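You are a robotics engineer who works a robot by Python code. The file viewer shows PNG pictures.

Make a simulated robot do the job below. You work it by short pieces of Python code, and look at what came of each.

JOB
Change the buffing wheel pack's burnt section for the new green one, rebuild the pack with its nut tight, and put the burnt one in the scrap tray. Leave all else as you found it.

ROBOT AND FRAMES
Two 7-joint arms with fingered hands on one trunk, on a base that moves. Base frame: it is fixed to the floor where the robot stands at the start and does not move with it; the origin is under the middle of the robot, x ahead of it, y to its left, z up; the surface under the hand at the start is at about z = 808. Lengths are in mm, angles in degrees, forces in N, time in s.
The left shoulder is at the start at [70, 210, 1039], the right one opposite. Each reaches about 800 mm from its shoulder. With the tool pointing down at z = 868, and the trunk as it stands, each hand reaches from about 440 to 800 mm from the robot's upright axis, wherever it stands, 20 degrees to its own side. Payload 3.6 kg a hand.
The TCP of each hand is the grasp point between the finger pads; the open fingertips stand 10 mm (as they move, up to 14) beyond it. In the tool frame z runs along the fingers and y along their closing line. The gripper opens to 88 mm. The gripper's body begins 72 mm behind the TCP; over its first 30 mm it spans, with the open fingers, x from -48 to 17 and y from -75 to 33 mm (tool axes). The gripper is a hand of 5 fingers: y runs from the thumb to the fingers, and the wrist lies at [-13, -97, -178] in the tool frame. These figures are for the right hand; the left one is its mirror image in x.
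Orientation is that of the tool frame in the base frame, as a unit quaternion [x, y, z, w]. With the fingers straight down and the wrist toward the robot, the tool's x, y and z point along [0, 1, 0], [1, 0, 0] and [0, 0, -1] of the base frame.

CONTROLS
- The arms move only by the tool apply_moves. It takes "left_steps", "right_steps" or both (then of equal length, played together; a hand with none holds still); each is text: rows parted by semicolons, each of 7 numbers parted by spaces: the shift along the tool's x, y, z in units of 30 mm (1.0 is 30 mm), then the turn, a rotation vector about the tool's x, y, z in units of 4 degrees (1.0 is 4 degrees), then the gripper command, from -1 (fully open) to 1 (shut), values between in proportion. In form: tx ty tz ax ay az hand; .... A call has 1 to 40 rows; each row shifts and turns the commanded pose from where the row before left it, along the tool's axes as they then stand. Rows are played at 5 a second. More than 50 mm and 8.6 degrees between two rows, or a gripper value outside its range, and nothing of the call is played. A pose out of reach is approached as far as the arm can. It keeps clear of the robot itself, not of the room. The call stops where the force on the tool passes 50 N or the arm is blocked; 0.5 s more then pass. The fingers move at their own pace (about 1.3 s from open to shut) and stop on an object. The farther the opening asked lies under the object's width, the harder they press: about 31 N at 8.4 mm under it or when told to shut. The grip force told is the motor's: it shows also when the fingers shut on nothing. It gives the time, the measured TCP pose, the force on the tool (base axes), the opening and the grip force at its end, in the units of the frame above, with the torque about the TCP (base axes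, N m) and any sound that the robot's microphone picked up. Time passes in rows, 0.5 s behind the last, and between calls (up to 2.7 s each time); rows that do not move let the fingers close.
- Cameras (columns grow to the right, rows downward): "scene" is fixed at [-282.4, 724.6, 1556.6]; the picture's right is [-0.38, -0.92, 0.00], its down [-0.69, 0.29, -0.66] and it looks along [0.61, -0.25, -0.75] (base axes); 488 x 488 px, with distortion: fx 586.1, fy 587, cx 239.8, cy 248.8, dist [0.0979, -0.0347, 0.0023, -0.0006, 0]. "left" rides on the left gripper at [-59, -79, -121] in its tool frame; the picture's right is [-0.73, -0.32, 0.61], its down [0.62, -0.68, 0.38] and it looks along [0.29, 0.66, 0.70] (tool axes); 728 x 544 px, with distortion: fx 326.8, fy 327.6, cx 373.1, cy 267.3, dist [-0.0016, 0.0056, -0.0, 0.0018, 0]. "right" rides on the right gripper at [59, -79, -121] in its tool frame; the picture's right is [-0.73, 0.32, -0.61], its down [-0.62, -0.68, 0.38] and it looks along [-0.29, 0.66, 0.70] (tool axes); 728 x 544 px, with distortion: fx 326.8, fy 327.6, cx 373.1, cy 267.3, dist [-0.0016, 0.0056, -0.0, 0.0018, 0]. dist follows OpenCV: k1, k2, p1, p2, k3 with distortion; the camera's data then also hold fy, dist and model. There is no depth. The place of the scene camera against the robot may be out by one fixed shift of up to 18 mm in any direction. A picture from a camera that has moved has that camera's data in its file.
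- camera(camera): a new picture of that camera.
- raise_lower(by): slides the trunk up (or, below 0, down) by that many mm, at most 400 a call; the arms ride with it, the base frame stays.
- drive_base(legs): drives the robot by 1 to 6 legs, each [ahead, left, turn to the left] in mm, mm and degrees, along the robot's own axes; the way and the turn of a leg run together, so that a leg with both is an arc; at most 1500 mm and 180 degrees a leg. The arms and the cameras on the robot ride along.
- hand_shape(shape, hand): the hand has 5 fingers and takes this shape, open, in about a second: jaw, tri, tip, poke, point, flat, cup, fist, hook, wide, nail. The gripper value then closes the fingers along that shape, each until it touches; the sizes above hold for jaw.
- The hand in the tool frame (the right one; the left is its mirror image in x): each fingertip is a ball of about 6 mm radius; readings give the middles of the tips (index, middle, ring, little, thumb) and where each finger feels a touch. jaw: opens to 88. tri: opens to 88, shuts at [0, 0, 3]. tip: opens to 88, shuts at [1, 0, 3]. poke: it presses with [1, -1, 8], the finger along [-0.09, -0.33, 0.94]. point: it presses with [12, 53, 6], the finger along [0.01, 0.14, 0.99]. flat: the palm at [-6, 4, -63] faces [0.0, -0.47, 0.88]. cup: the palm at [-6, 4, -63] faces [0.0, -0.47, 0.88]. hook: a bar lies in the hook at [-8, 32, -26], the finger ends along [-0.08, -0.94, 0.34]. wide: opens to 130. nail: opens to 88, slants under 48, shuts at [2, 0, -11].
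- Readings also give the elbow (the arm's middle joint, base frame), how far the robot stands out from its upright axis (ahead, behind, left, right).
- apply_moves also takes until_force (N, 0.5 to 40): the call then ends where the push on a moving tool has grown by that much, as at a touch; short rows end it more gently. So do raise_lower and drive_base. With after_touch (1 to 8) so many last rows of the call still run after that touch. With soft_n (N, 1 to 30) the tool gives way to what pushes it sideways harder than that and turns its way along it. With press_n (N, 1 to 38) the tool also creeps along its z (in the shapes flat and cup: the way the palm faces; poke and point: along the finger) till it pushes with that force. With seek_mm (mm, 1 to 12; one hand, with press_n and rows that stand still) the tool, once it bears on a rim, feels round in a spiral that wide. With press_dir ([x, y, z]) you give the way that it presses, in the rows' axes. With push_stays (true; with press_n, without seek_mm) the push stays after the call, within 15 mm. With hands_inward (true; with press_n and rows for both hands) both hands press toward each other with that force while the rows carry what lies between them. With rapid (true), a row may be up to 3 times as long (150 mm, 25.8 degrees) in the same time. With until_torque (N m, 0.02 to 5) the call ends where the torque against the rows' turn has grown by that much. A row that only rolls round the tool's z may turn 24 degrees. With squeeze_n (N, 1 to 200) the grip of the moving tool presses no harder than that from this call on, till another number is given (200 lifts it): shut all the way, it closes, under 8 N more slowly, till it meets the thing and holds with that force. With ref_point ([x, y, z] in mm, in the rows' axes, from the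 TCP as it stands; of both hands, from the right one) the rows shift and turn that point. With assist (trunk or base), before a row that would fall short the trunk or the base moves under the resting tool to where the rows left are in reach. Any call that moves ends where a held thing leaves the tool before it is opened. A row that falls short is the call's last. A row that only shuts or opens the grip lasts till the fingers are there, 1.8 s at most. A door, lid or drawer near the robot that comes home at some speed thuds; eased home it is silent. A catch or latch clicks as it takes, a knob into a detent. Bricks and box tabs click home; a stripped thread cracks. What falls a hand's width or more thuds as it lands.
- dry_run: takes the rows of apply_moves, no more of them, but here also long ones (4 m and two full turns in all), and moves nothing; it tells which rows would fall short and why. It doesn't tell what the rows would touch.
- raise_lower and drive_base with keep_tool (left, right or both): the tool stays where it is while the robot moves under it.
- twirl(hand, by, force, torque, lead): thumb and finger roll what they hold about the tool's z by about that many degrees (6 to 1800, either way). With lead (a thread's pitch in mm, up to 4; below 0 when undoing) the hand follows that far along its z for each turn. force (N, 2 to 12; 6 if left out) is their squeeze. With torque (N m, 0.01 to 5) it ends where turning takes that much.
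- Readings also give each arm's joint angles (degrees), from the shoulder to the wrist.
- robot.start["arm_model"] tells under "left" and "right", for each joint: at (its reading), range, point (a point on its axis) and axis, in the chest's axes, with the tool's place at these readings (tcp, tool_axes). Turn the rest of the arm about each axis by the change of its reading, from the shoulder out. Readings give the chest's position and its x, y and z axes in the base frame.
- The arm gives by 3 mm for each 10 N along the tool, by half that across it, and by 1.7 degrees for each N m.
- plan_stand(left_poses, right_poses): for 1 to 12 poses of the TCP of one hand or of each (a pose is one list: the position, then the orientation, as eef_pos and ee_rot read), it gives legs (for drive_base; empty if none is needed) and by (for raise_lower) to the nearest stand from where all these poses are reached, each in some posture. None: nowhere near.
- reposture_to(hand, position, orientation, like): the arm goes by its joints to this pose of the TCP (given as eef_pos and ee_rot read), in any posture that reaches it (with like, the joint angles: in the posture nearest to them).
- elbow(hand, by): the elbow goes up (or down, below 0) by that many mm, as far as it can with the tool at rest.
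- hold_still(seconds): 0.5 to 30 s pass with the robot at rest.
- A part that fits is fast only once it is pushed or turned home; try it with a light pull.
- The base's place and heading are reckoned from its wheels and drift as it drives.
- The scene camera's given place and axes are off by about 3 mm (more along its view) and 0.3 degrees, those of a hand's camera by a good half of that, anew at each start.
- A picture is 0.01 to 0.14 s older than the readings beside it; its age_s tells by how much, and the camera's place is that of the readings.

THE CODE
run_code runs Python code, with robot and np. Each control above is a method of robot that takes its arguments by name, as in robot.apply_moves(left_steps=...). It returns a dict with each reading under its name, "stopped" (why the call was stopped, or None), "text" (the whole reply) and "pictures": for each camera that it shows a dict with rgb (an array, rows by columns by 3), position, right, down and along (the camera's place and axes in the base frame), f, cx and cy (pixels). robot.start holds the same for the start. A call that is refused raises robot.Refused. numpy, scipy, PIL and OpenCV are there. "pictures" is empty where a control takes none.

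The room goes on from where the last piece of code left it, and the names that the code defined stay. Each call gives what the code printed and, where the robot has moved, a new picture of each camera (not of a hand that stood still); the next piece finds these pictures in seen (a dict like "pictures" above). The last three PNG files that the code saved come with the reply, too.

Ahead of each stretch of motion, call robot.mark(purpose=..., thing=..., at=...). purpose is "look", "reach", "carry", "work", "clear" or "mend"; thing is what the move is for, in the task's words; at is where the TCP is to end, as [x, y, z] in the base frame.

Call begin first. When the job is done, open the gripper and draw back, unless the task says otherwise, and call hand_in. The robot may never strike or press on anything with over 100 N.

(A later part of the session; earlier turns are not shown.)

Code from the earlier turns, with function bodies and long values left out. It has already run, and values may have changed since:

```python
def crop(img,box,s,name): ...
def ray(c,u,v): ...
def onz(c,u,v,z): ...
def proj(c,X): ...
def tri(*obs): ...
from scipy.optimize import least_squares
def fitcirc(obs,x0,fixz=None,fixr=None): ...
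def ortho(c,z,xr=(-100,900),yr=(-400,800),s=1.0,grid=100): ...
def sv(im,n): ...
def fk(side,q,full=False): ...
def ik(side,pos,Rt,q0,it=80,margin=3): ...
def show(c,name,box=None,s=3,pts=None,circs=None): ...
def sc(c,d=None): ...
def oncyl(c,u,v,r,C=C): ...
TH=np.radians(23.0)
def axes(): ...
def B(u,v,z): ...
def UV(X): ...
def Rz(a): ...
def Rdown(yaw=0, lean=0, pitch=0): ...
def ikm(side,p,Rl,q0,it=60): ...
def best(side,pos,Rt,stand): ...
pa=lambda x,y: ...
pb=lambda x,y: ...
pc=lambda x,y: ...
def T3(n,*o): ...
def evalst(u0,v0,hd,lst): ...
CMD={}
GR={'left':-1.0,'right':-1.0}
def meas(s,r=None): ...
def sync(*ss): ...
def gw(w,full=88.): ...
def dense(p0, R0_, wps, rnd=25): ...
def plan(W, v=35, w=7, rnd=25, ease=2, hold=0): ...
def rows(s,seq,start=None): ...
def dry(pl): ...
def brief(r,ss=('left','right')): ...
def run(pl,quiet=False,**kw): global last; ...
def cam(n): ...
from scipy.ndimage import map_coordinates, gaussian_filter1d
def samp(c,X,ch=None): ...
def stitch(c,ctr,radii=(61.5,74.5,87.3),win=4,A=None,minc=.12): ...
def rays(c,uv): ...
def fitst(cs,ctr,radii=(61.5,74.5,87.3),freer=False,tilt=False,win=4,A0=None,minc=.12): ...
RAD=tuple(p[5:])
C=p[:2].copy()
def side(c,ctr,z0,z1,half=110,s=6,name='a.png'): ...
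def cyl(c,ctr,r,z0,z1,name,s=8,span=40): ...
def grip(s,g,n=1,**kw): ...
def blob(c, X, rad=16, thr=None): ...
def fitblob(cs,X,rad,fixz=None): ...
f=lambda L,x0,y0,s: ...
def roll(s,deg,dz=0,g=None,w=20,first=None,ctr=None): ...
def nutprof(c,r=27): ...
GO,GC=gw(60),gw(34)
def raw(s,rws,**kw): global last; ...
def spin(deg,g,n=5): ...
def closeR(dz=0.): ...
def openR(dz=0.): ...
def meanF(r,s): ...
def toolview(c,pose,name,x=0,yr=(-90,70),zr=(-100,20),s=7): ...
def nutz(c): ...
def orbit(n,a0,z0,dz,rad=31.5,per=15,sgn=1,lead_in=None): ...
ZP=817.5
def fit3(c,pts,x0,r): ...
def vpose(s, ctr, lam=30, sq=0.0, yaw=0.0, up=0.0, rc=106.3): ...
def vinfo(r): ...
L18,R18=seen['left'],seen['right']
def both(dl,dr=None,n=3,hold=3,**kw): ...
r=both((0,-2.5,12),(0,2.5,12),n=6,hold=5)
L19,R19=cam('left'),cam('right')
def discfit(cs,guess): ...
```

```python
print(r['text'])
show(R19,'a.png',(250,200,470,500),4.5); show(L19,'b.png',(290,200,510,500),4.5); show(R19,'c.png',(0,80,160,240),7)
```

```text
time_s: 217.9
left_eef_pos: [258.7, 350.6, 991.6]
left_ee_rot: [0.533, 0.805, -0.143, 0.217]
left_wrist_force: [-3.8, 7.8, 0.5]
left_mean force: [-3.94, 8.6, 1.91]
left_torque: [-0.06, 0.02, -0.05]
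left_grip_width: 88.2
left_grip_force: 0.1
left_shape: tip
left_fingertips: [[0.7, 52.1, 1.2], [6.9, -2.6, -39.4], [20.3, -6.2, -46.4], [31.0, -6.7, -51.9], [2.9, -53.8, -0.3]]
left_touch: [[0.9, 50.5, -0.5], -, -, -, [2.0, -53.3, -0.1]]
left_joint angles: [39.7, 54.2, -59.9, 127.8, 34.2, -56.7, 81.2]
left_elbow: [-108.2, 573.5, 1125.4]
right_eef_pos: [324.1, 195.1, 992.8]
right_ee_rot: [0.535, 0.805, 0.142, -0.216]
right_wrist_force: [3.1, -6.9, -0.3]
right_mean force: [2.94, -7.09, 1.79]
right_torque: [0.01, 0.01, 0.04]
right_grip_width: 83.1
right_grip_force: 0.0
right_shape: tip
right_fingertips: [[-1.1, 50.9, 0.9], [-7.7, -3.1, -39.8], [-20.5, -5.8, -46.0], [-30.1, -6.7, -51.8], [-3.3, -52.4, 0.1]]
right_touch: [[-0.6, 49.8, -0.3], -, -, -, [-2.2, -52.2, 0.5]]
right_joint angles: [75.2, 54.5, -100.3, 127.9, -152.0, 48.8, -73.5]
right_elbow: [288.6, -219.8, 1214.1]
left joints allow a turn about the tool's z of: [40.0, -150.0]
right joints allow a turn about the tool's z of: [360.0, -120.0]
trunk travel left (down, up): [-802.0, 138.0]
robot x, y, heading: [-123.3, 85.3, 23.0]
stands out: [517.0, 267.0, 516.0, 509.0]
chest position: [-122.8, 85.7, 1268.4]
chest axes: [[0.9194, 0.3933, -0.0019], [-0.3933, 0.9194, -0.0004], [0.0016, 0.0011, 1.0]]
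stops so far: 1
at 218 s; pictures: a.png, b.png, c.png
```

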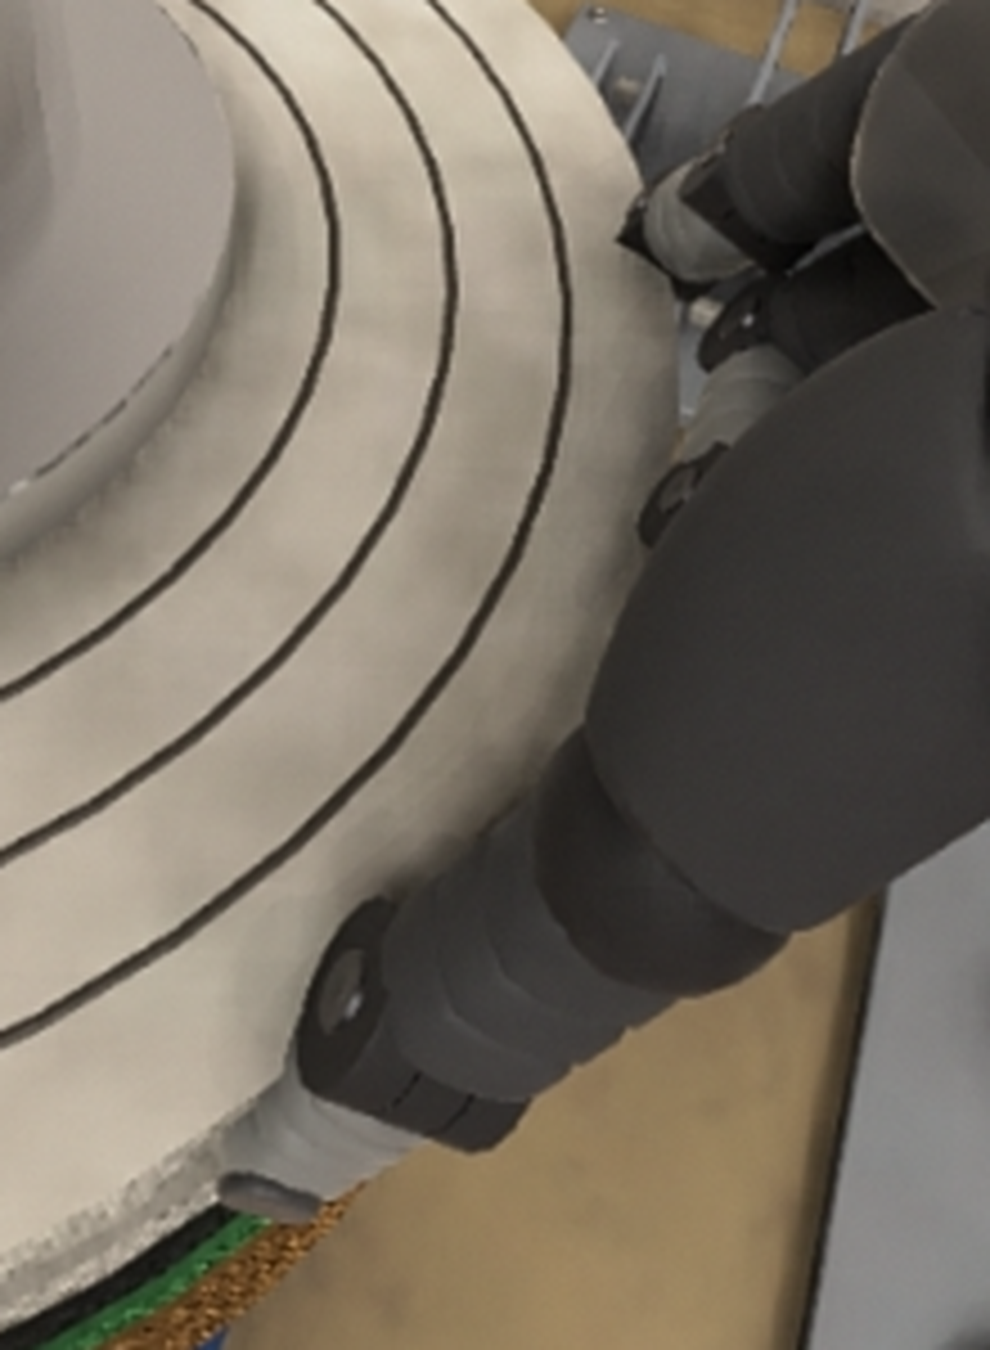

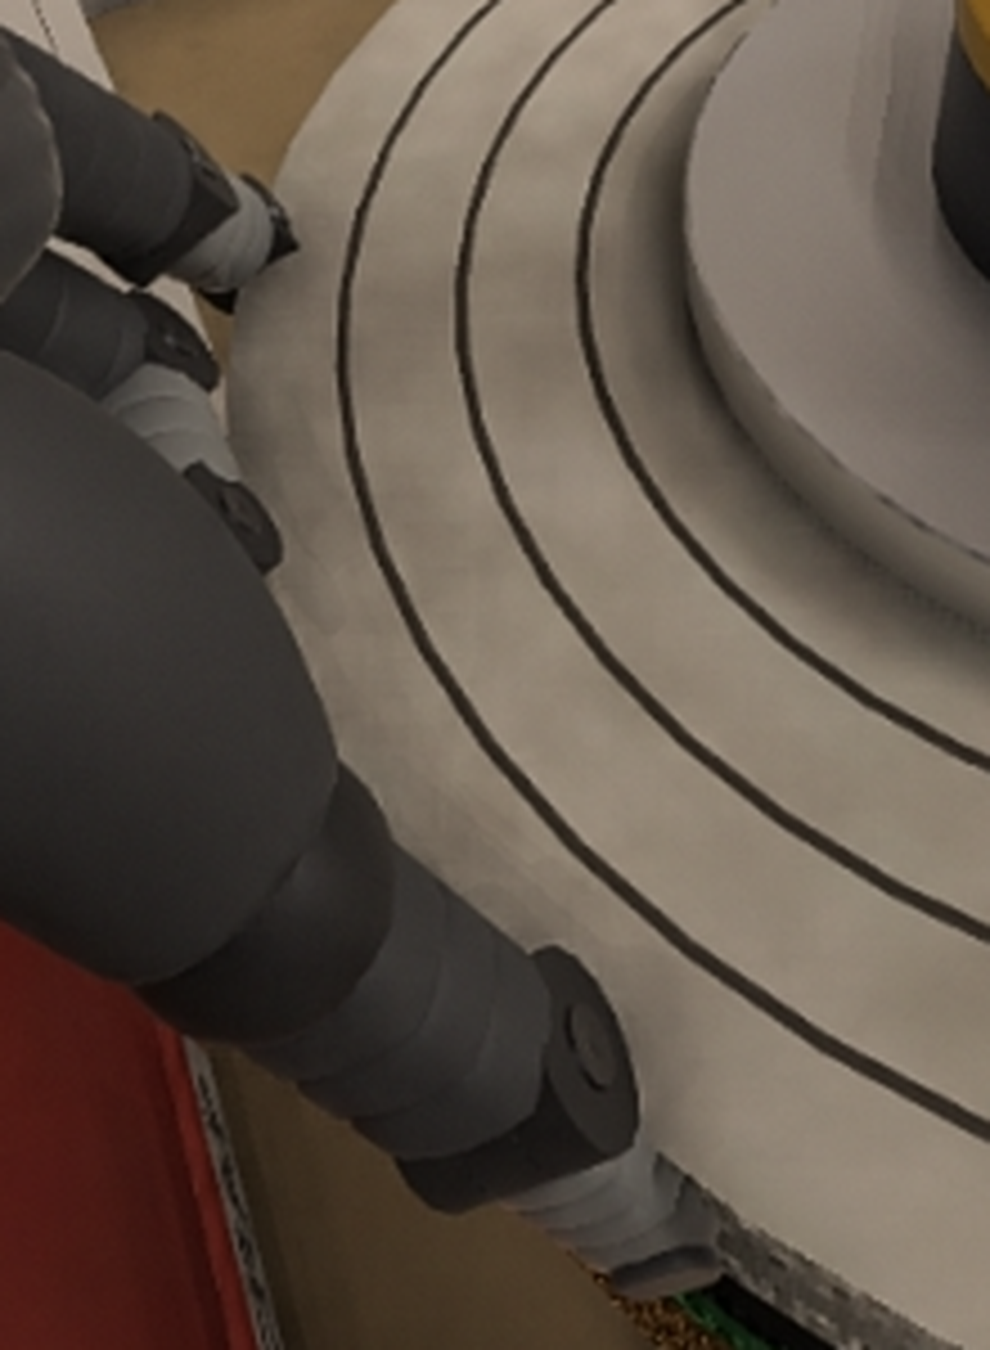

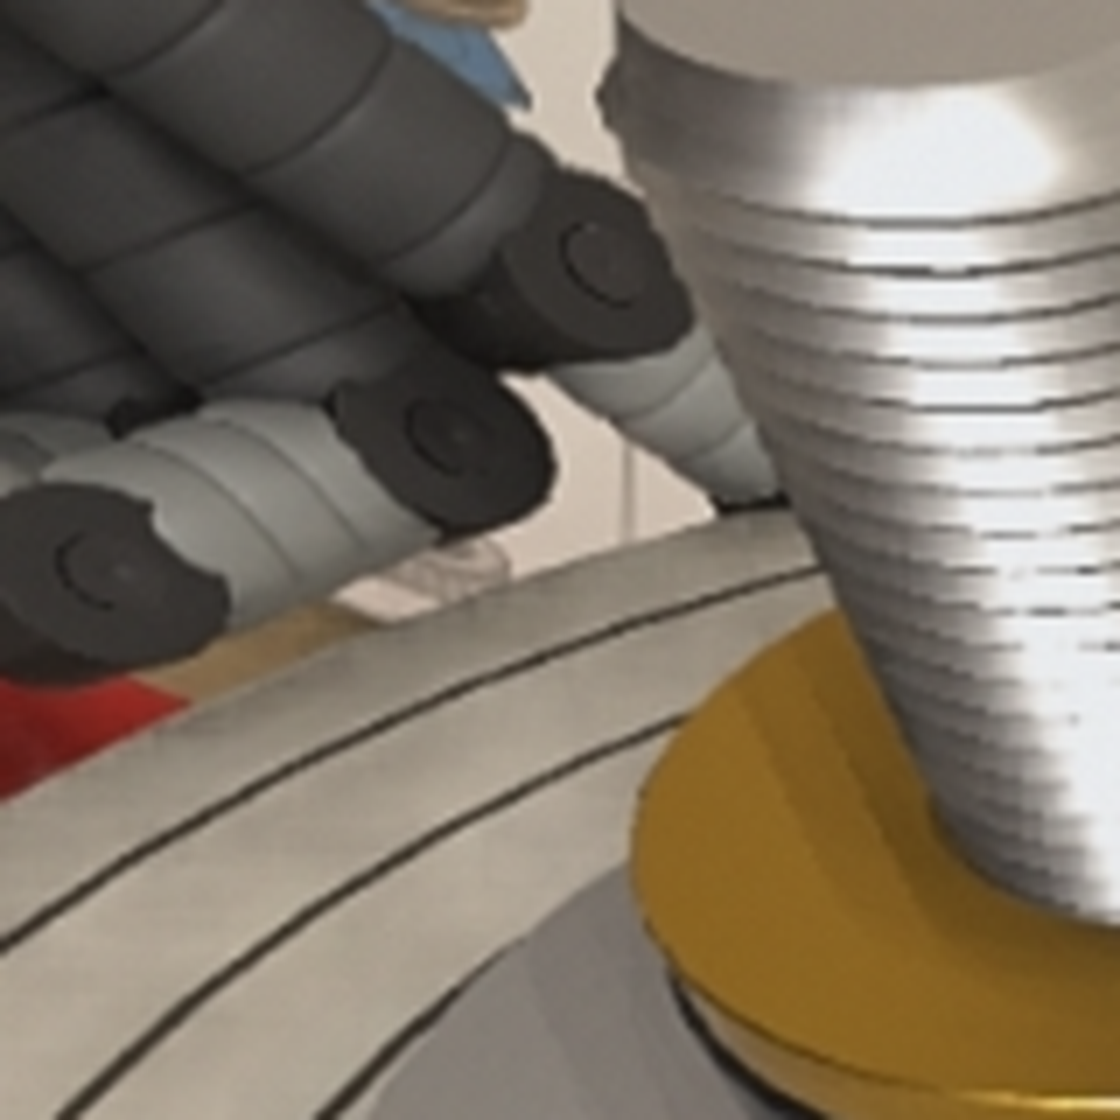

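```python
for k in range(4):
    r=robot.hold_still(seconds=0.5); last=r
    print([l for l in r['text'].split('\n') if any(w in l for w in('force','touch','torque')) and 'grip' not in l])
vinfo(r)
```

```text
['left_wrist_force: [-3.6, 9.7, -0.1]', 'left_mean force: [-4.87, 10.84, 2.71]', 'left_torque: [-0.05, 0.05, -0.09]', 'left_touch: [[0.0, 51.1, -0.1], -, -, -, [1.5, -51.5, -0.7]]', 'right_wrist_force: [2.4, -7.6, 0.7]', 'right_mean force: [3.75, -9.19, 2.28]', 'right_torque: [0.0, 0.03, 0.11]', 'right_touch: [[-0.3, 51.1, 1.1], -, -, -, [-0.4, -52.5, 2.0]]']
['left_wrist_force: [-2.9, 10.7, 3.1]', 'left_mean force: [-4.64, 12.05, 2.65]', 'left_torque: [-0.12, 0.09, -0.04]', 'left_touch: [[2.1, 48.6, 1.5], -, -, -, [1.4, -51.6, -0.6]]', 'right_wrist_force: [4.1, -7.6, 0.0]', 'right_mean force: [5.04, -9.68, 1.28]', 'right_torque: [0.05, 0.06, 0.06]', 'right_touch: [[-1.2, 46.8, -0.8], -, -, -, [-2.4, -51.3, 1.2]]']
['left_wrist_force: [-3.3, 10.8, 1.1]', 'left_mean force: [-5.53, 11.08, 2.94]', 'left_torque: [-0.16, 0.11, -0.21]', 'left_touch: [[-0.5, 52.2, 1.5], -, -, -, [1.3, -51.9, -0.7]]', 'right_wrist_force: [4.4, -7.1, 1.1]', 'right_mean force: [3.22, -8.16, 1.66]', 'right_torque: [0.06, 0.16, 0.26]', 'right_touch: [[1.5, 51.1, 1.2], -, -, -, [-1.8, -51.8, 0.4]]']
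['left_wrist_force: [-5.1, 12.0, 1.6]', 'left_mean force: [-4.64, 10.79, 2.24]', 'left_torque: [0.01, -0.03, -0.1]', 'left_touch: [[-0.5, 52.0, 1.2], -, -, -, [1.9, -53.0, 0.3]]', 'right_wrist_force: [4.8, -8.8, 1.1]', 'right_mean force: [3.95, -8.23, 0.96]', 'right_torque: [0.01, -0.01, 0.09]', 'right_touch: [[0.1, 50.8, 1.6], -, -, -, [-0.5, -52.1, 1.2]]']
left tcp [375.5 221.8 992.4] err [1.7 2.2 1.3] F [-0.1 11.7  2.2] defl [ 0.3  3.8 -2.5  1.4 -2.1 -1.1] tips [427.  221.7 992.8 322.8 223.4 991.6] ['left_touch: [[-0.5, 52.0, 1.2], -, -, -, [1.9, -53.0, 0.3]]']
right tcp [374.8  53.2 992.6] err [ 0.9 -0.3  1. ] F [ 0.4 -9.1  1. ] defl [-0.7  2.5 -1.8 -2.8 -3.1 -1.4] tips [425.1  53.8 991.9 321.4  50.9 991.9] ['right_touch: [[0.1, 50.8, 1.6], -, -, -, [-0.5, -52.1, 1.2]]']
sumF [0.4 2.6 3.2] tip mean [374.1 137.4 992. ] t 220.4 None []
at 220 s; pictures: scene, right, left
```

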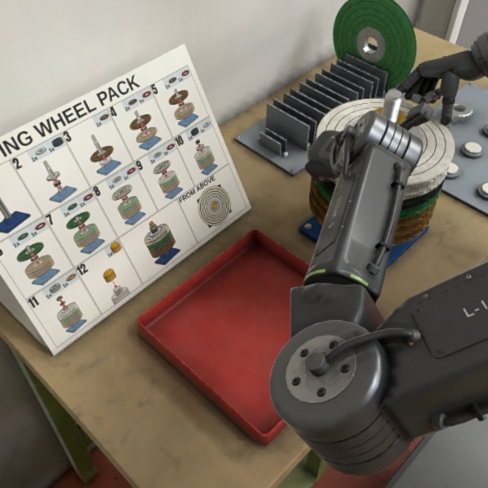

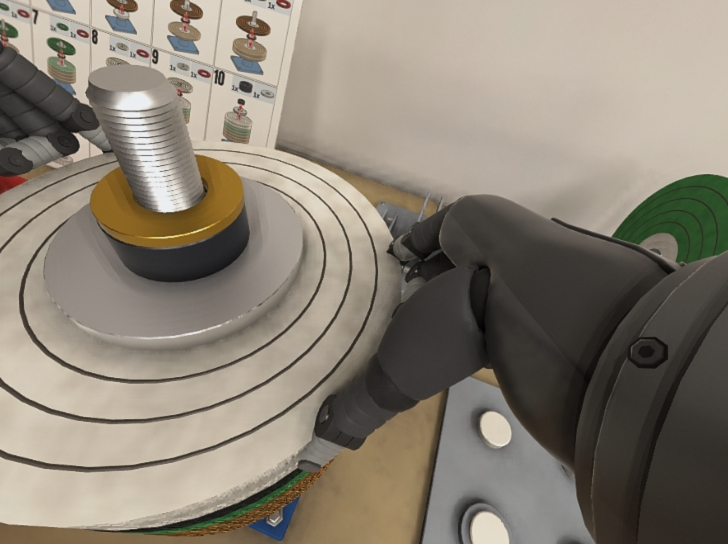

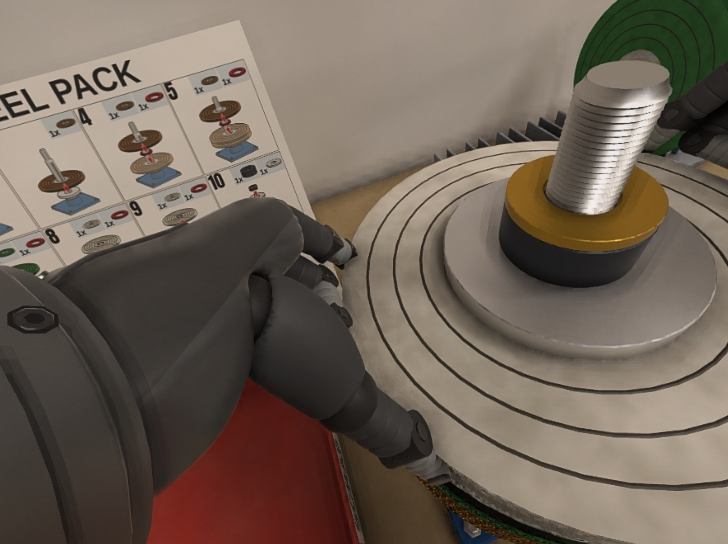

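```python
robot.mark(purpose="mend",thing="white sections",at=B(374,25,998).round().tolist())
sync(); CU,CV=373.0,136.0; WAIT=(B(340,345,1045),Rdown(-60))
pL,ML=CMD['left']; pR,MR=CMD['right']
r=run(plan({'left':[(pL+B(0,24,2),ML)],'right':[(pR+B(0,-24,2),MR)]},v=10,ease=1),quiet=True)
robot.mark(purpose="reach",thing="spacer with its washer",at=B(CU,CV,1030).round().tolist())
pl=plan({'left':[(B(360,290,1030),Rdown(-20,-20)),WAIT],'right':[(B(373,45,1095),Rdown(5,20)),(B(CU,CV,1103),Rdown(10,10))]},v=35,rnd=40)
d=dry(pl)
if 'every row' in d['text']:
    r=run(pl); r=robot.hand_shape(shape='tri',hand='right'); last=r; sync(); brief(r,['right'])
    R20,L20=cam('right'),cam('left'); discfit([L20,R20],[*C,1003]); side(L20,C,985,1105,60,10)
```

```text
{'left': 12, 'right': 12} every row is in reach
left fingertips at the last pose, as now bent (base frame): [[216.0, 419.0, 1040.0], [181.0, 454.0, 1083.0], [187.0, 467.0, 1089.0], [193.0, 475.0, 1095.0], [141.0, 474.0, 1041.0]]
right fingertips at the last pose, as now bent (base frame): [[329.0, 298.0, 1101.0], [294.0, 257.0, 1140.0], [299.0, 244.0, 1144.0], [303.0, 235.0, 1149.0], [246.0, 244.0, 1102.0]]
left uvz [ 339.2  341.8 1043.7] err [-0.8 -3.2 -1.3] [-0.4  0.1 -0.3] F [0.6 0.3 0. ] T [0.01, 0.03, -0.01] w 83.6 gf 0.0 q [55.9, 74.9, -61.2, 124.7, 90.3, -55.1, -15.7] elb [  79.4  629.  1221. ]
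right uvz [ 370.8  138.  1102.5] err [-2.2  2.  -0.5] [ 0.4 -0.2 -0. ] F [-0.7  0.9 -0.6] T [0.0, 0.01, 0.0] w 76.6 gf 0.0 q [102.7, 30.2, -101.1, 124.2, -121.9, 69.2, -83.5] elb [ 262.6 -212.9 1323.5]
t 225.7 chest [ -78.   128.5 1266.7] stopped None ["left joints allow a turn about the tool's z of: [110.0, -60.0]", "right joints allow a turn about the tool's z of: [110.0, -50.0]", 'stops so far: 1']
right uvz [ 370.8  137.9 1102.4] err [0. 0. 0.] [0. 0. 0.] F [ 0.3  0.9 -0.6] T [-0.0, -0.01, 0.0] w 76.6 gf 0.1 q [102.7, 30.3, -101.1, 124.2, -121.9, 69.2, -83.5] elb [ 262.6 -212.9 1323.5]
t 226.8 chest [ -77.9  128.4 1266.7] stopped None ['stops so far: 1']
ctr [ 372.6  139.9 1003.8] tilt(u,v) [-0.2 -0. ] 0.1 [218]
ctr [ 373.6  138.8 1003.9] tilt(u,v) [-0.2 -0. ] 0.07 [225]
at 227 s; pictures: scene, right, left, a.png
```

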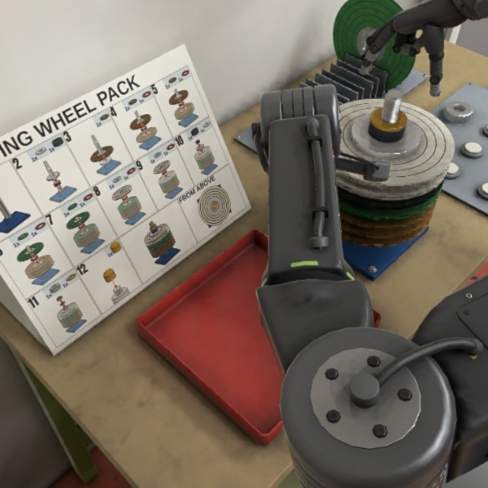

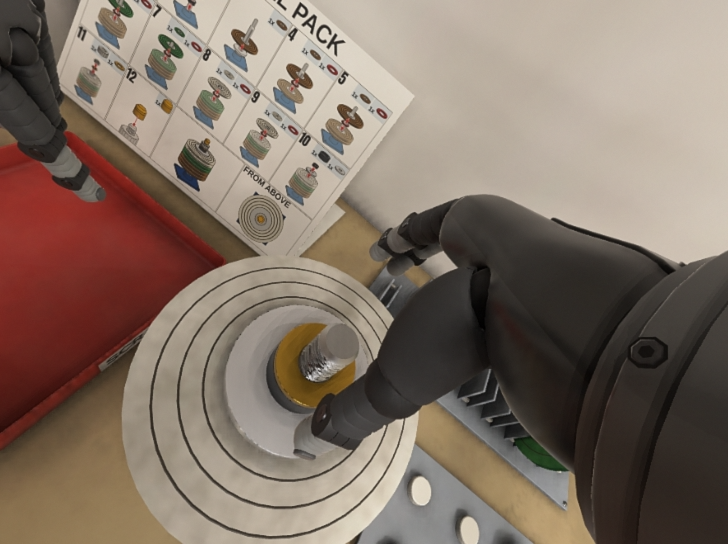

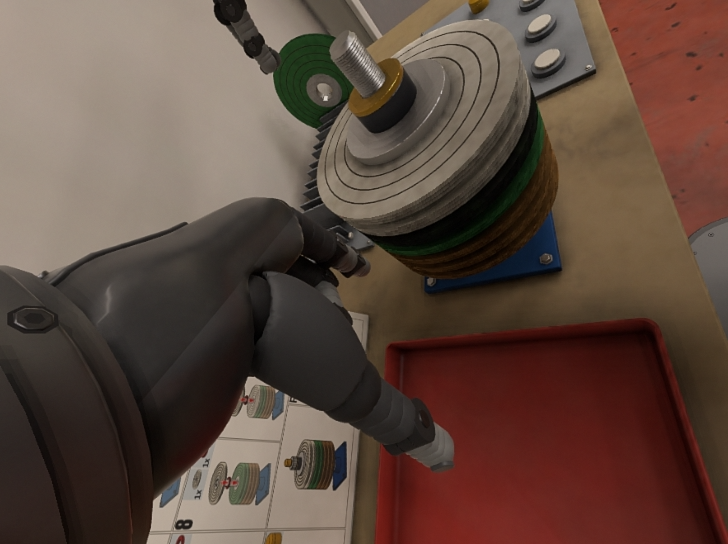

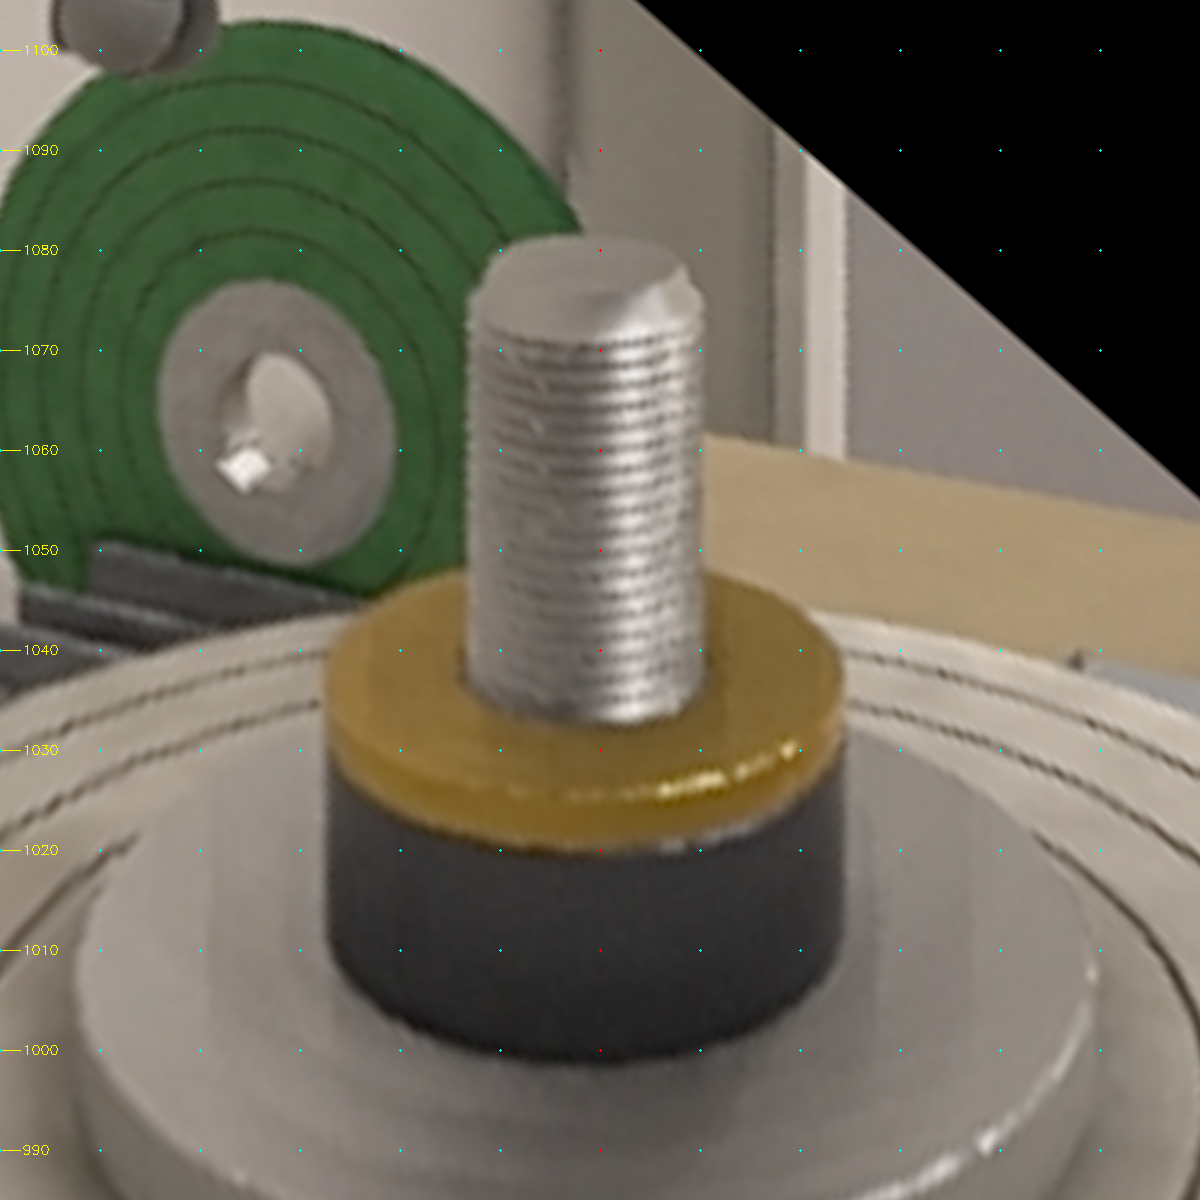

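```python
def tcp_for(X,M,tip=(0.3,-0.5,2.8)): return np.array(X)-M@np.array(tip)
CU,CV=373.0,136.4; MS=Rdown(10,10); GR['right']=gw(80)
t=tcp_for(B(CU,CV,1026),MS)
r=run(plan({'right':[(t+[0,0,35],MS,gw(70),20),(t,MS,gw(66),10)]},ease=1,rnd=5))
if not r['stopped'] and np.abs(r['right_wrist_force']).max()<3:
    sync('right'); r=raw('right',closeR()+[(0,0,0,0,0,0,GC)]*3,squeeze_n=16); brief(r,['right']); print(r['right_fingertips'])
    SP0=meas('right')
    robot.mark(purpose="carry",thing="spacer with its washer",at=B(431,-170,824).round().tolist())
    p,M=CMD['right']
    r=run(plan({'right':[(p+[0,0,78],M)]},v=5,ease=1),until_force=9)
    L21=cam('left'); side(L21,C,985,1105,60,10)
```

```text
right uvz [ 373.7  133.9 1029.6] err [ 0.1 -1.8  0.9] [0.  0.4 0. ] F [-0.  -0.1 -0.6] T [-0.03, -0.01, 0.02] w 65.1 gf 0.1 q [94.0, 29.5, -106.7, 122.3, -134.0, 66.3, -80.4] elb [ 269.4 -208.2 1275.5]
t 231.3 chest [ -77.9  128.4 1266.7] stopped None ["right joints allow a turn about the tool's z of: [130.0, -50.0]", 'stops so far: 1']
right uvz [ 373.9  133.7 1029.6] err [ 0.1 -0.2  0. ] [-0.  -0.   0.1] F [ 0.6 -1.4 -0.3] T [0.0, 0.05, -0.01] w 42.6 gf 16.0 q [94.0, 29.5, -106.7, 122.3, -134.0, 66.4, -80.4] elb [ 269.4 -208.2 1275.5]
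t 233.2 chest [ -77.8  128.3 1266.7] stopped None ['left_mean force: [0.09, 0.12, 0.21]', 'right_mean force: [0.09, -0.14, 0.02]', 'right_touch: [[7.4, 24.9, 2.7], [-5.7, 23.9, 2.9], -, -, [0.9, -26.5, 2.8]]', "right joints allow a turn about the tool's z of: [130.0, -50.0]", 'stops so far: 1']
[[8.6, 28.7, 3.2], [-8.2, 26.7, 3.0], [-21.3, -6.6, -52.7], [-29.5, -6.9, -58.0], [0.1, -30.6, 2.7]]
right uvz [ 373.7  136.2 1107.3] err [-0.   2.3 -0.3] [-0.  -0.   0.1] F [-0.7  0.6 -2.4] T [-0.01, 0.02, 0.03] w 42.1 gf 16.1 q [102.5, 30.5, -99.9, 123.3, -120.4, 69.8, -85.4] elb [ 261.3 -214.4 1320.1]
t 237.2 chest [ -77.6  128.4 1266.7] stopped None ['right_touch: [[7.3, 24.8, 2.9], [-6.3, 24.1, 3.9], -, -, [0.2, -26.3, 3.0]]', "right joints allow a turn about the tool's z of: [110.0, -50.0]", 'stops so far: 1']
at 237 s; pictures: scene, right, a.png
```

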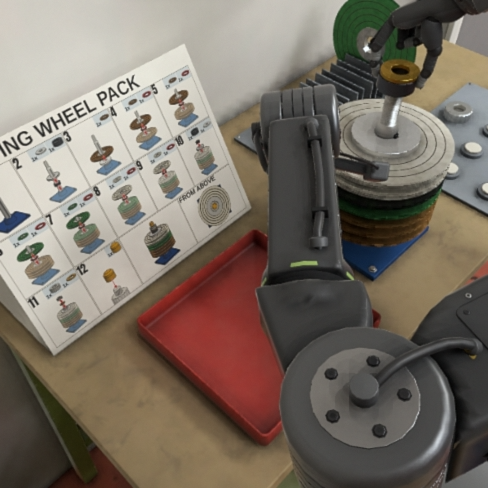

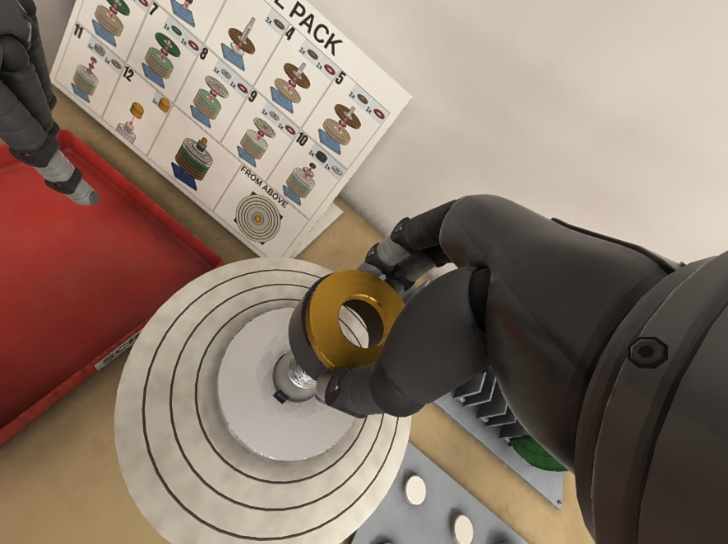

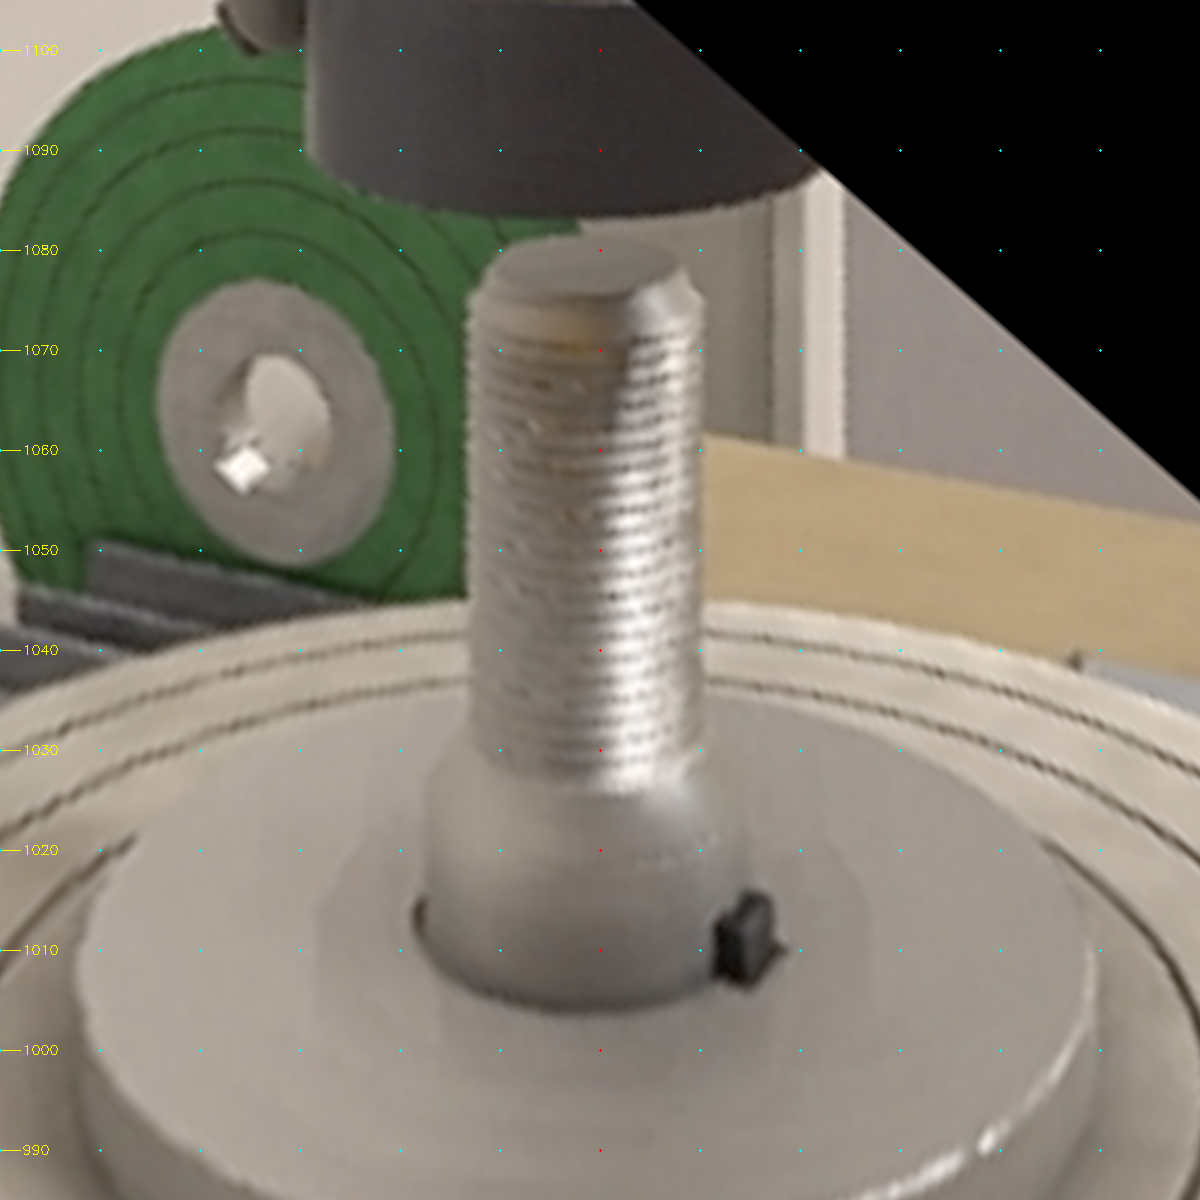

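```python
SPUP=meas('right'); R21=seen['right']; sync('right'); p,M=CMD['right']
SPC=np.array([0.6,-0.9,2.9])      # centre of the spacer in the tool frame
t=tcp_for(B(431.5,-171.5,0),M,SPC)
pl=plan({'right':[(B(385,55,1106),M),(np.r_[t[:2],905]+B(0,25,0),M),(np.r_[t[:2],858],M,None,22)]},v=34,rnd=40,ease=3)
d=dry(pl)
if 'every row' in d['text']: r=run(pl)
R22=cam('right'); sync('right')
for n,X,rad in [('P1',B(432,-88,ZP),15),('C1',B(349,-88,ZP),15),('C2',B(350,-170,ZP),15)]: print(n,fitblob([R22],X,rad,fixz=ZP))
sv(ortho(R21,1015,(250,320),(235,305),12,10),'a.png'); sv(ortho(L21,1015,(250,320),(235,305),12,10),'b.png')
```

```text
{'right': 17} every row is in reach
right fingertips at the last pose, as now bent (base frame): [[486.0, 33.0, 857.0], [494.0, 19.0, 854.0], [481.0, -17.0, 909.0], [485.0, -25.0, 911.0], [442.0, -5.0, 855.0]]
right uvz [ 435.7 -173.4  859. ] err [ 3.1 -1.   1. ] [-0.2 -0.3  0.1] F [ 0.3 -0.4 -3. ] T [-0.01, 0.0, 0.0] w 41.5 gf 15.6 q [78.4, 62.6, -118.7, 94.0, -130.6, 16.6, -123.6] elb [ 146.7 -343.8 1219.3]
t 241.7 chest [ -79.2  126.6 1264.2] stopped None ['right_touch: [[7.5, 24.9, 3.8], [-7.0, 23.7, 4.3], -, -, [1.8, -26.7, 3.5]]', "right joints allow a turn about the tool's z of: [150.0, -10.0]", 'stops so far: 1']
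P1 [429.5 -87.7 817.5  15.1   0.1]
C1 [346.9 -87.  817.5  15.4   0. ]
C2 [ 347.1 -169.8  817.5   15.4    0. ]
at 242 s; pictures: scene, right, a.png, b.png
```

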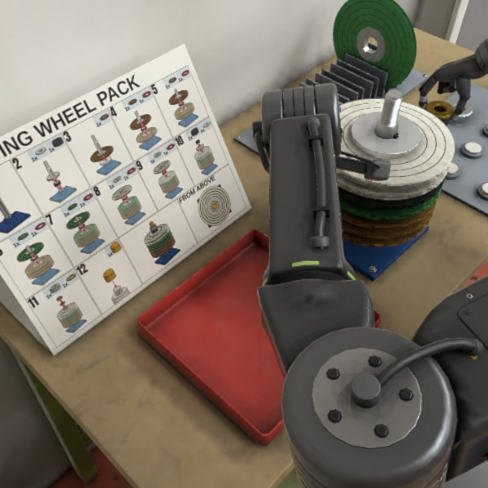

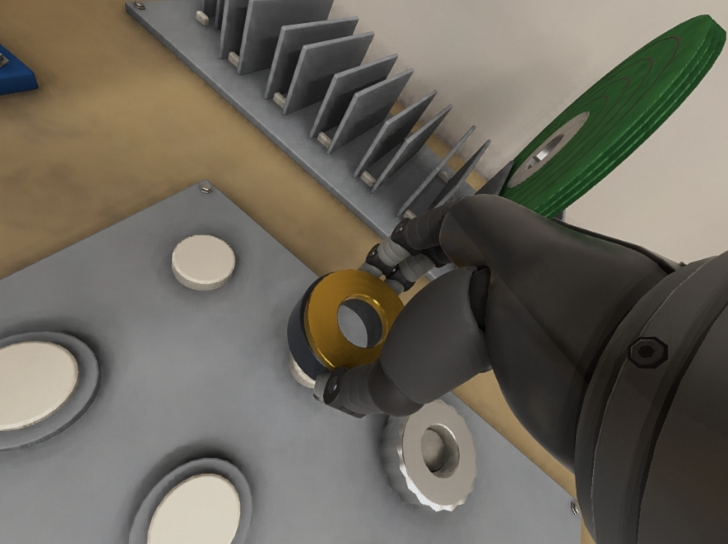

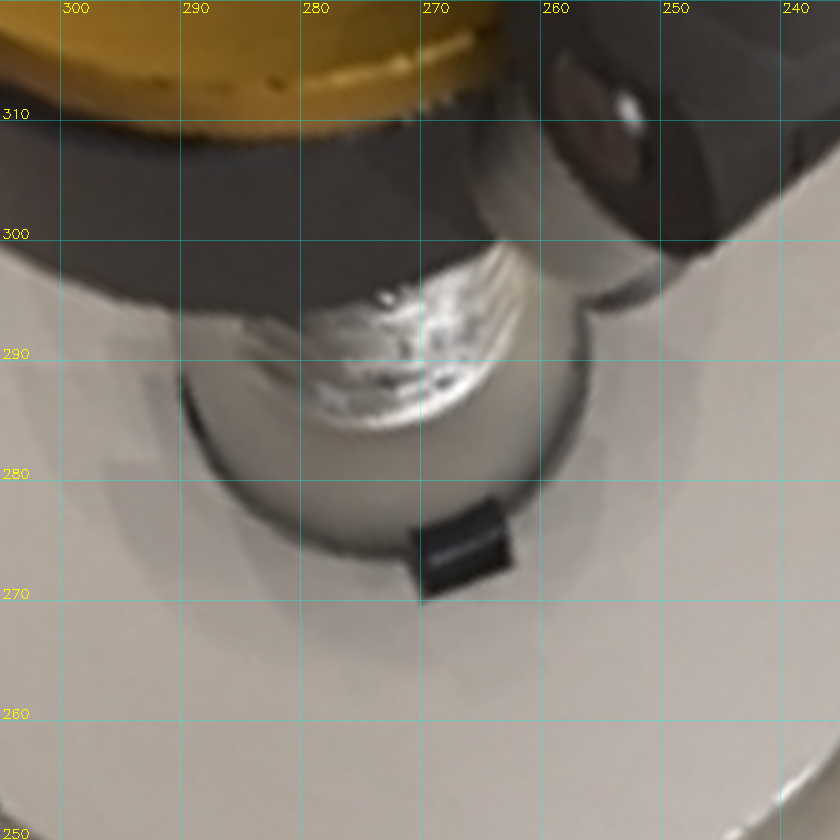

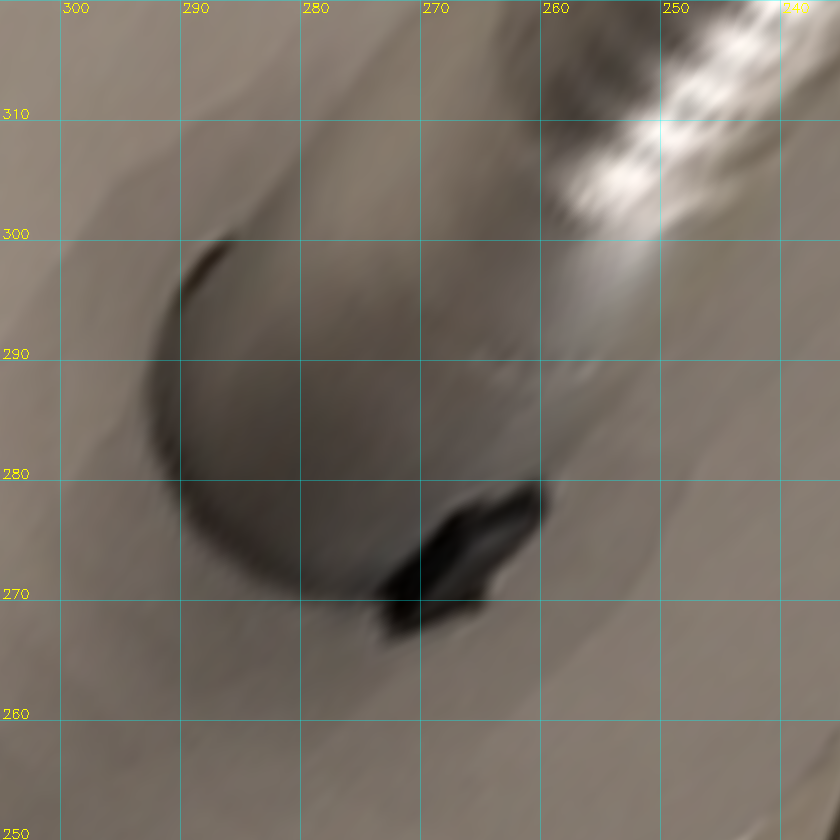

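```python
p,M=CMD['right']
def edgefit(c,X,rad,win=4,ch=None,sign=0,angs=None,fixr=False,it=2):
    # fits a level circle to the strongest radial edge near radius rad
    X=np.array(X,float); r_=rad
    for k in range(it):
        th=np.radians(np.arange(0,360,5) if angs is None else np.array(angs))+TH; rr=r_+np.arange(-win,win+.01,.1)
        Q=X+np.stack([np.outer(np.cos(th),rr),np.outer(np.sin(th),rr),np.zeros((len(th),len(rr)))],-1)
        if ch=='yellow': val=samp(c,Q,0)[0]-samp(c,Q,2)[0]
        elif ch=='red': val=samp(c,Q,0)[0]-samp(c,Q,1)[0]
        elif ch=='green': val=samp(c,Q,1)[0]-samp(c,Q,0)[0]
        else: val=samp(c,Q,ch)[0]
        pts=[]
        for i in range(len(th)):
            if np.isnan(val[i]).any(): continue
            g=np.gradient(gaussian_filter1d(val[i],3)); g=np.abs(g) if sign==0 else g*sign; j=g.argmax()
            if 3<j<len(g)-4: pts.append(Q[i,j,:2])
        pts=np.array(pts)
        s=least_squares(lambda q:np.r_[np.linalg.norm(pts-q[:2],axis=1)-q[2],(50 if fixr else 0)*(q[2]-rad)],np.r_[X[:2],r_],loss='cauchy',f_scale=.3); X[:2]=s.x[:2]; r_=s.x[2]; win=min(win,2.5)
    return np.r_[UV(X),r_,np.median(np.abs(s.fun)),len(pts)]
c0=p+M@np.array([2,1,2.9]); 
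print('washer bore',edgefit(R22,[*c0[:2],p[2]+9.4],12.8,3,'yellow',1,angs=range(120,300,5)))
print('washer out',edgefit(R22,[*c0[:2],p[2]+9.4],25.5,3,'yellow',-1,angs=range(-70,70,5)))
print('spacer bottom',edgefit(R22,[*c0[:2],p[2]-16.6],25.7,3,None,1,angs=range(85,165,4),fixr=True))
print('nut',edgefit(R22,B(431,-252,830),12.7,3,None,0))
show(R22,'a.png',(275,255,420,405),8,circs=[(*B(429.6,-170.3,0)[:2],817.5,15.3),(*B(429.6,-170.3,0)[:2],808,15.3),(*c0[:2],p[2]-16.6,25.7),(*c0[:2],p[2]+9.4,25.7)]); print(UV(c0),UV(p))
```

```text
washer bore [ 435.  -169.7  868.4   15.     0.2   34. ]
washer out [ 427.1 -172.9  868.4   30.9    0.3   28. ]
spacer bottom [ 443.7 -166.2  842.4   25.7    0.1   20. ]
nut [ 427.4 -249.1  830.    12.3    0.2   72. ]
[ 436.2 -170.8  856.5] [ 435.7 -173.4  859. ]
at 242 s; pictures: a.png
```

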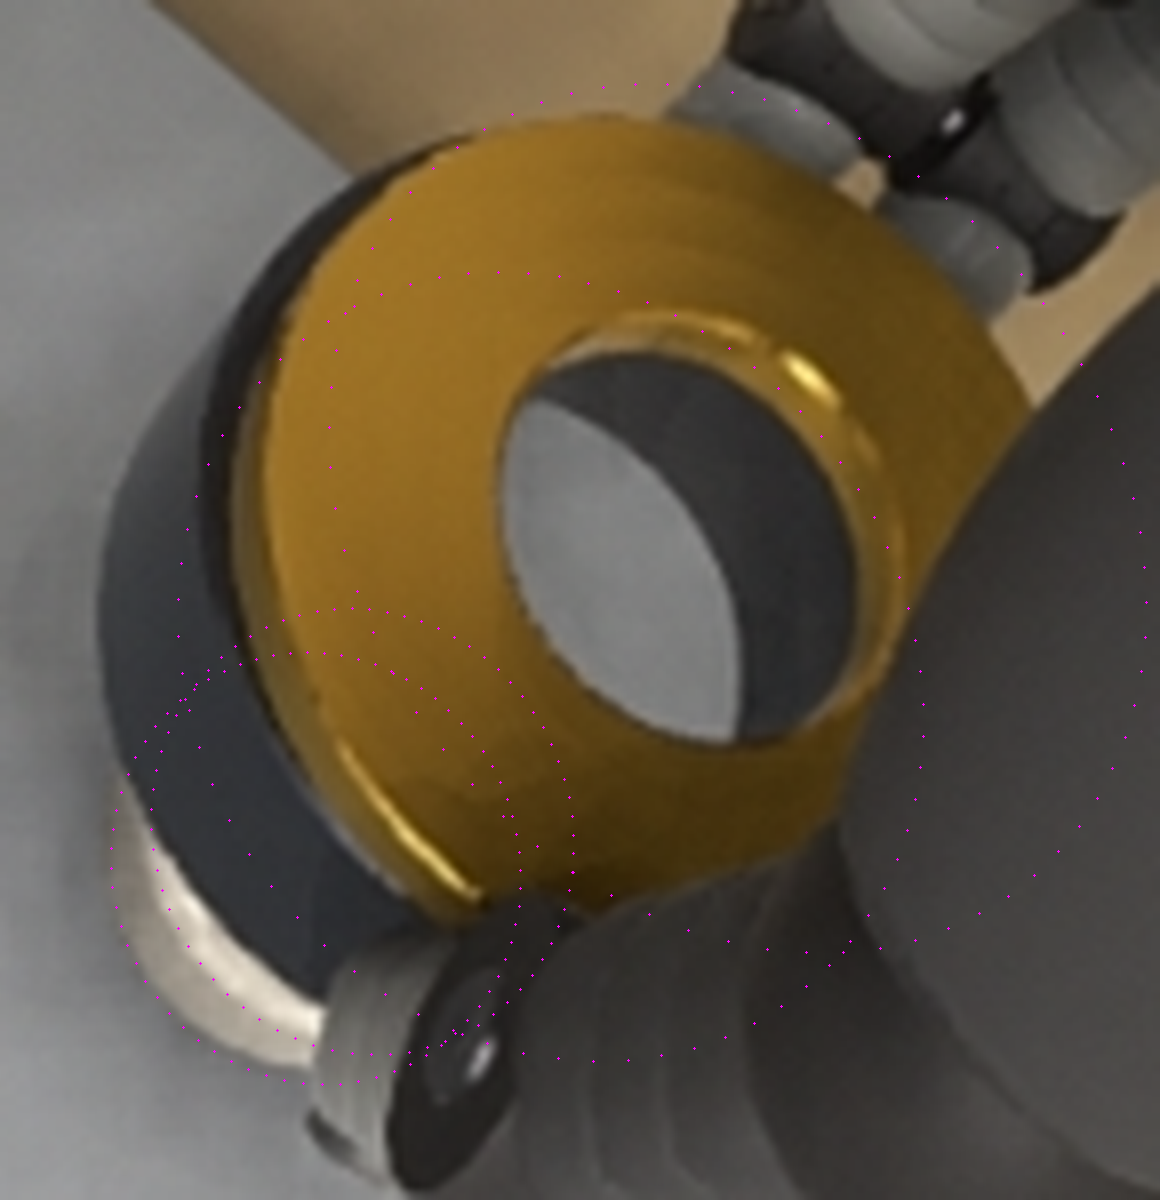

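```python
wt=f([(265,480),(285,330),(345,225),(450,150),(600,115),(740,140),(870,208),(970,310),(1030,400),(290,620),(345,745),(410,835),(475,895)],275,255,8)
wb=f([(497,490),(520,395),(580,335),(680,310),(770,345),(850,420),(900,520),(895,650),(840,715),(740,745),(640,715),(560,650),(510,570)],275,255,8)
sb=f([(100,600),(120,480),(165,395),(115,750),(165,860),(240,945),(315,1000)],275,255,8)
sbi=f([(540,398),(620,435),(690,510),(730,600),(742,690),(735,735)],275,255,8)
for dz in (9.4,7,5,3):
    o=[]
    for n,pts,zz in (('wt',wt,p[2]+dz),('wb',wb,p[2]+dz),('sb',sb,p[2]+dz-25),('sbi',sbi,p[2]+dz-25)):
        a,e=fitcirc([(R22,pts)],[*p[:2],zz,15],fixz=zz); o.append((n,UV([*a[:2],zz])[:2].round(1).tolist(),float(a[3].round(1))))
    print(dz,o)
print(fit3(R22,wt,p+[0,0,7],25.5))
pg=f([(110,860),(135,960),(200,1030),(300,1066)],275,255,8); print(UV([*fitcirc([(R22,pg)],[*B(429.6,-170.3,0)[:2],808,15.3],fixz=808,fixr=15.3)[0][:2],0]))
# heights on the spindle, from the two V-grip pictures
for n,(a,b) in dict(key=((R21,280,396),(L21,None,None))).items(): pass
print(edgefit(R18,[*C,1039],25.3,4,'yellow',-1,angs=range(-30,90,5)),edgefit(L18,[*C,1039],25.3,4,'yellow',-1,angs=range(-90,30,5)))
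```

```text
9.4 [('wt', [431.8, -169.2], 25.2), ('wb', [431.8, -169.4], 12.5), ('sb', [432.4, -166.8], 25.4), ('sbi', [432.9, -166.9], 16.5)]
7 [('wt', [433.4, -169.5], 25.7), ('wb', [433.5, -169.8], 12.8), ('sb', [433.8, -167.1], 25.8), ('sbi', [434.3, -167.2], 16.8)]
5 [('wt', [434.8, -169.9], 26.2), ('wb', [434.8, -170.1], 13.0), ('sb', [434.9, -167.3], 26.2), ('sbi', [435.4, -167.4], 17.0)]
3 [('wt', [436.2, -170.2], 26.6), ('wb', [436.2, -170.4], 13.2), ('sb', [436.1, -167.6], 26.5), ('sbi', [436.6, -167.7], 17.3)]
(array([ 431.7, -169.4,  868.6]), array([0.7, 0.9, 0. ]), np.float64(0.21))
[ 430.2 -169.4    0. ]
[ 371.9  137.2 1039.    26.     0.2   21. ] [ 374.   137.6 1039.    22.4    0.2   24. ]
at 242 s; pictures: none, as the robot has not moved
```

```python
t=p+B(-3.5,-2.7,0)
r=run(plan({'right':[(np.r_[t[:2],842],M,None,7),(np.r_[t[:2],820],M,None,3.5)]},ease=1,rnd=3),until_force=6)
```

```text
right uvz [ 431.9 -173.2  825. ] err [-0.2  2.9  5. ] [0. 0. 0.] F [ 0.  -0.2  0.1] T [-0.0, 0.04, 0.01] w 41.5 gf 16.2 q [70.5, 60.4, -114.4, 89.2, -136.5, 14.0, -120.0] elb [ 151.1 -337.3 1192.2]
t 244.6 chest [ -79.4  126.8 1264.1] stopped stopped in row 10 (right hand): the force on the tool changed by as much as was asked; the commanded pose now lies on the row's line, as far along as the tool got ['right_touch: [[7.2, 24.4, 2.4], [-6.2, 24.1, 3.0], -, -, [0.3, -25.4, 3.4]]', "right joints allow a turn about the tool's z of: [150.0, -60.0]", 'stops so far: 1', "stopped in row 10 (right hand): the force on the tool changed by as much as was asked; the commanded pose now lies on the row's line, as far along as the tool got"]
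at 245 s; pictures: scene, right
```

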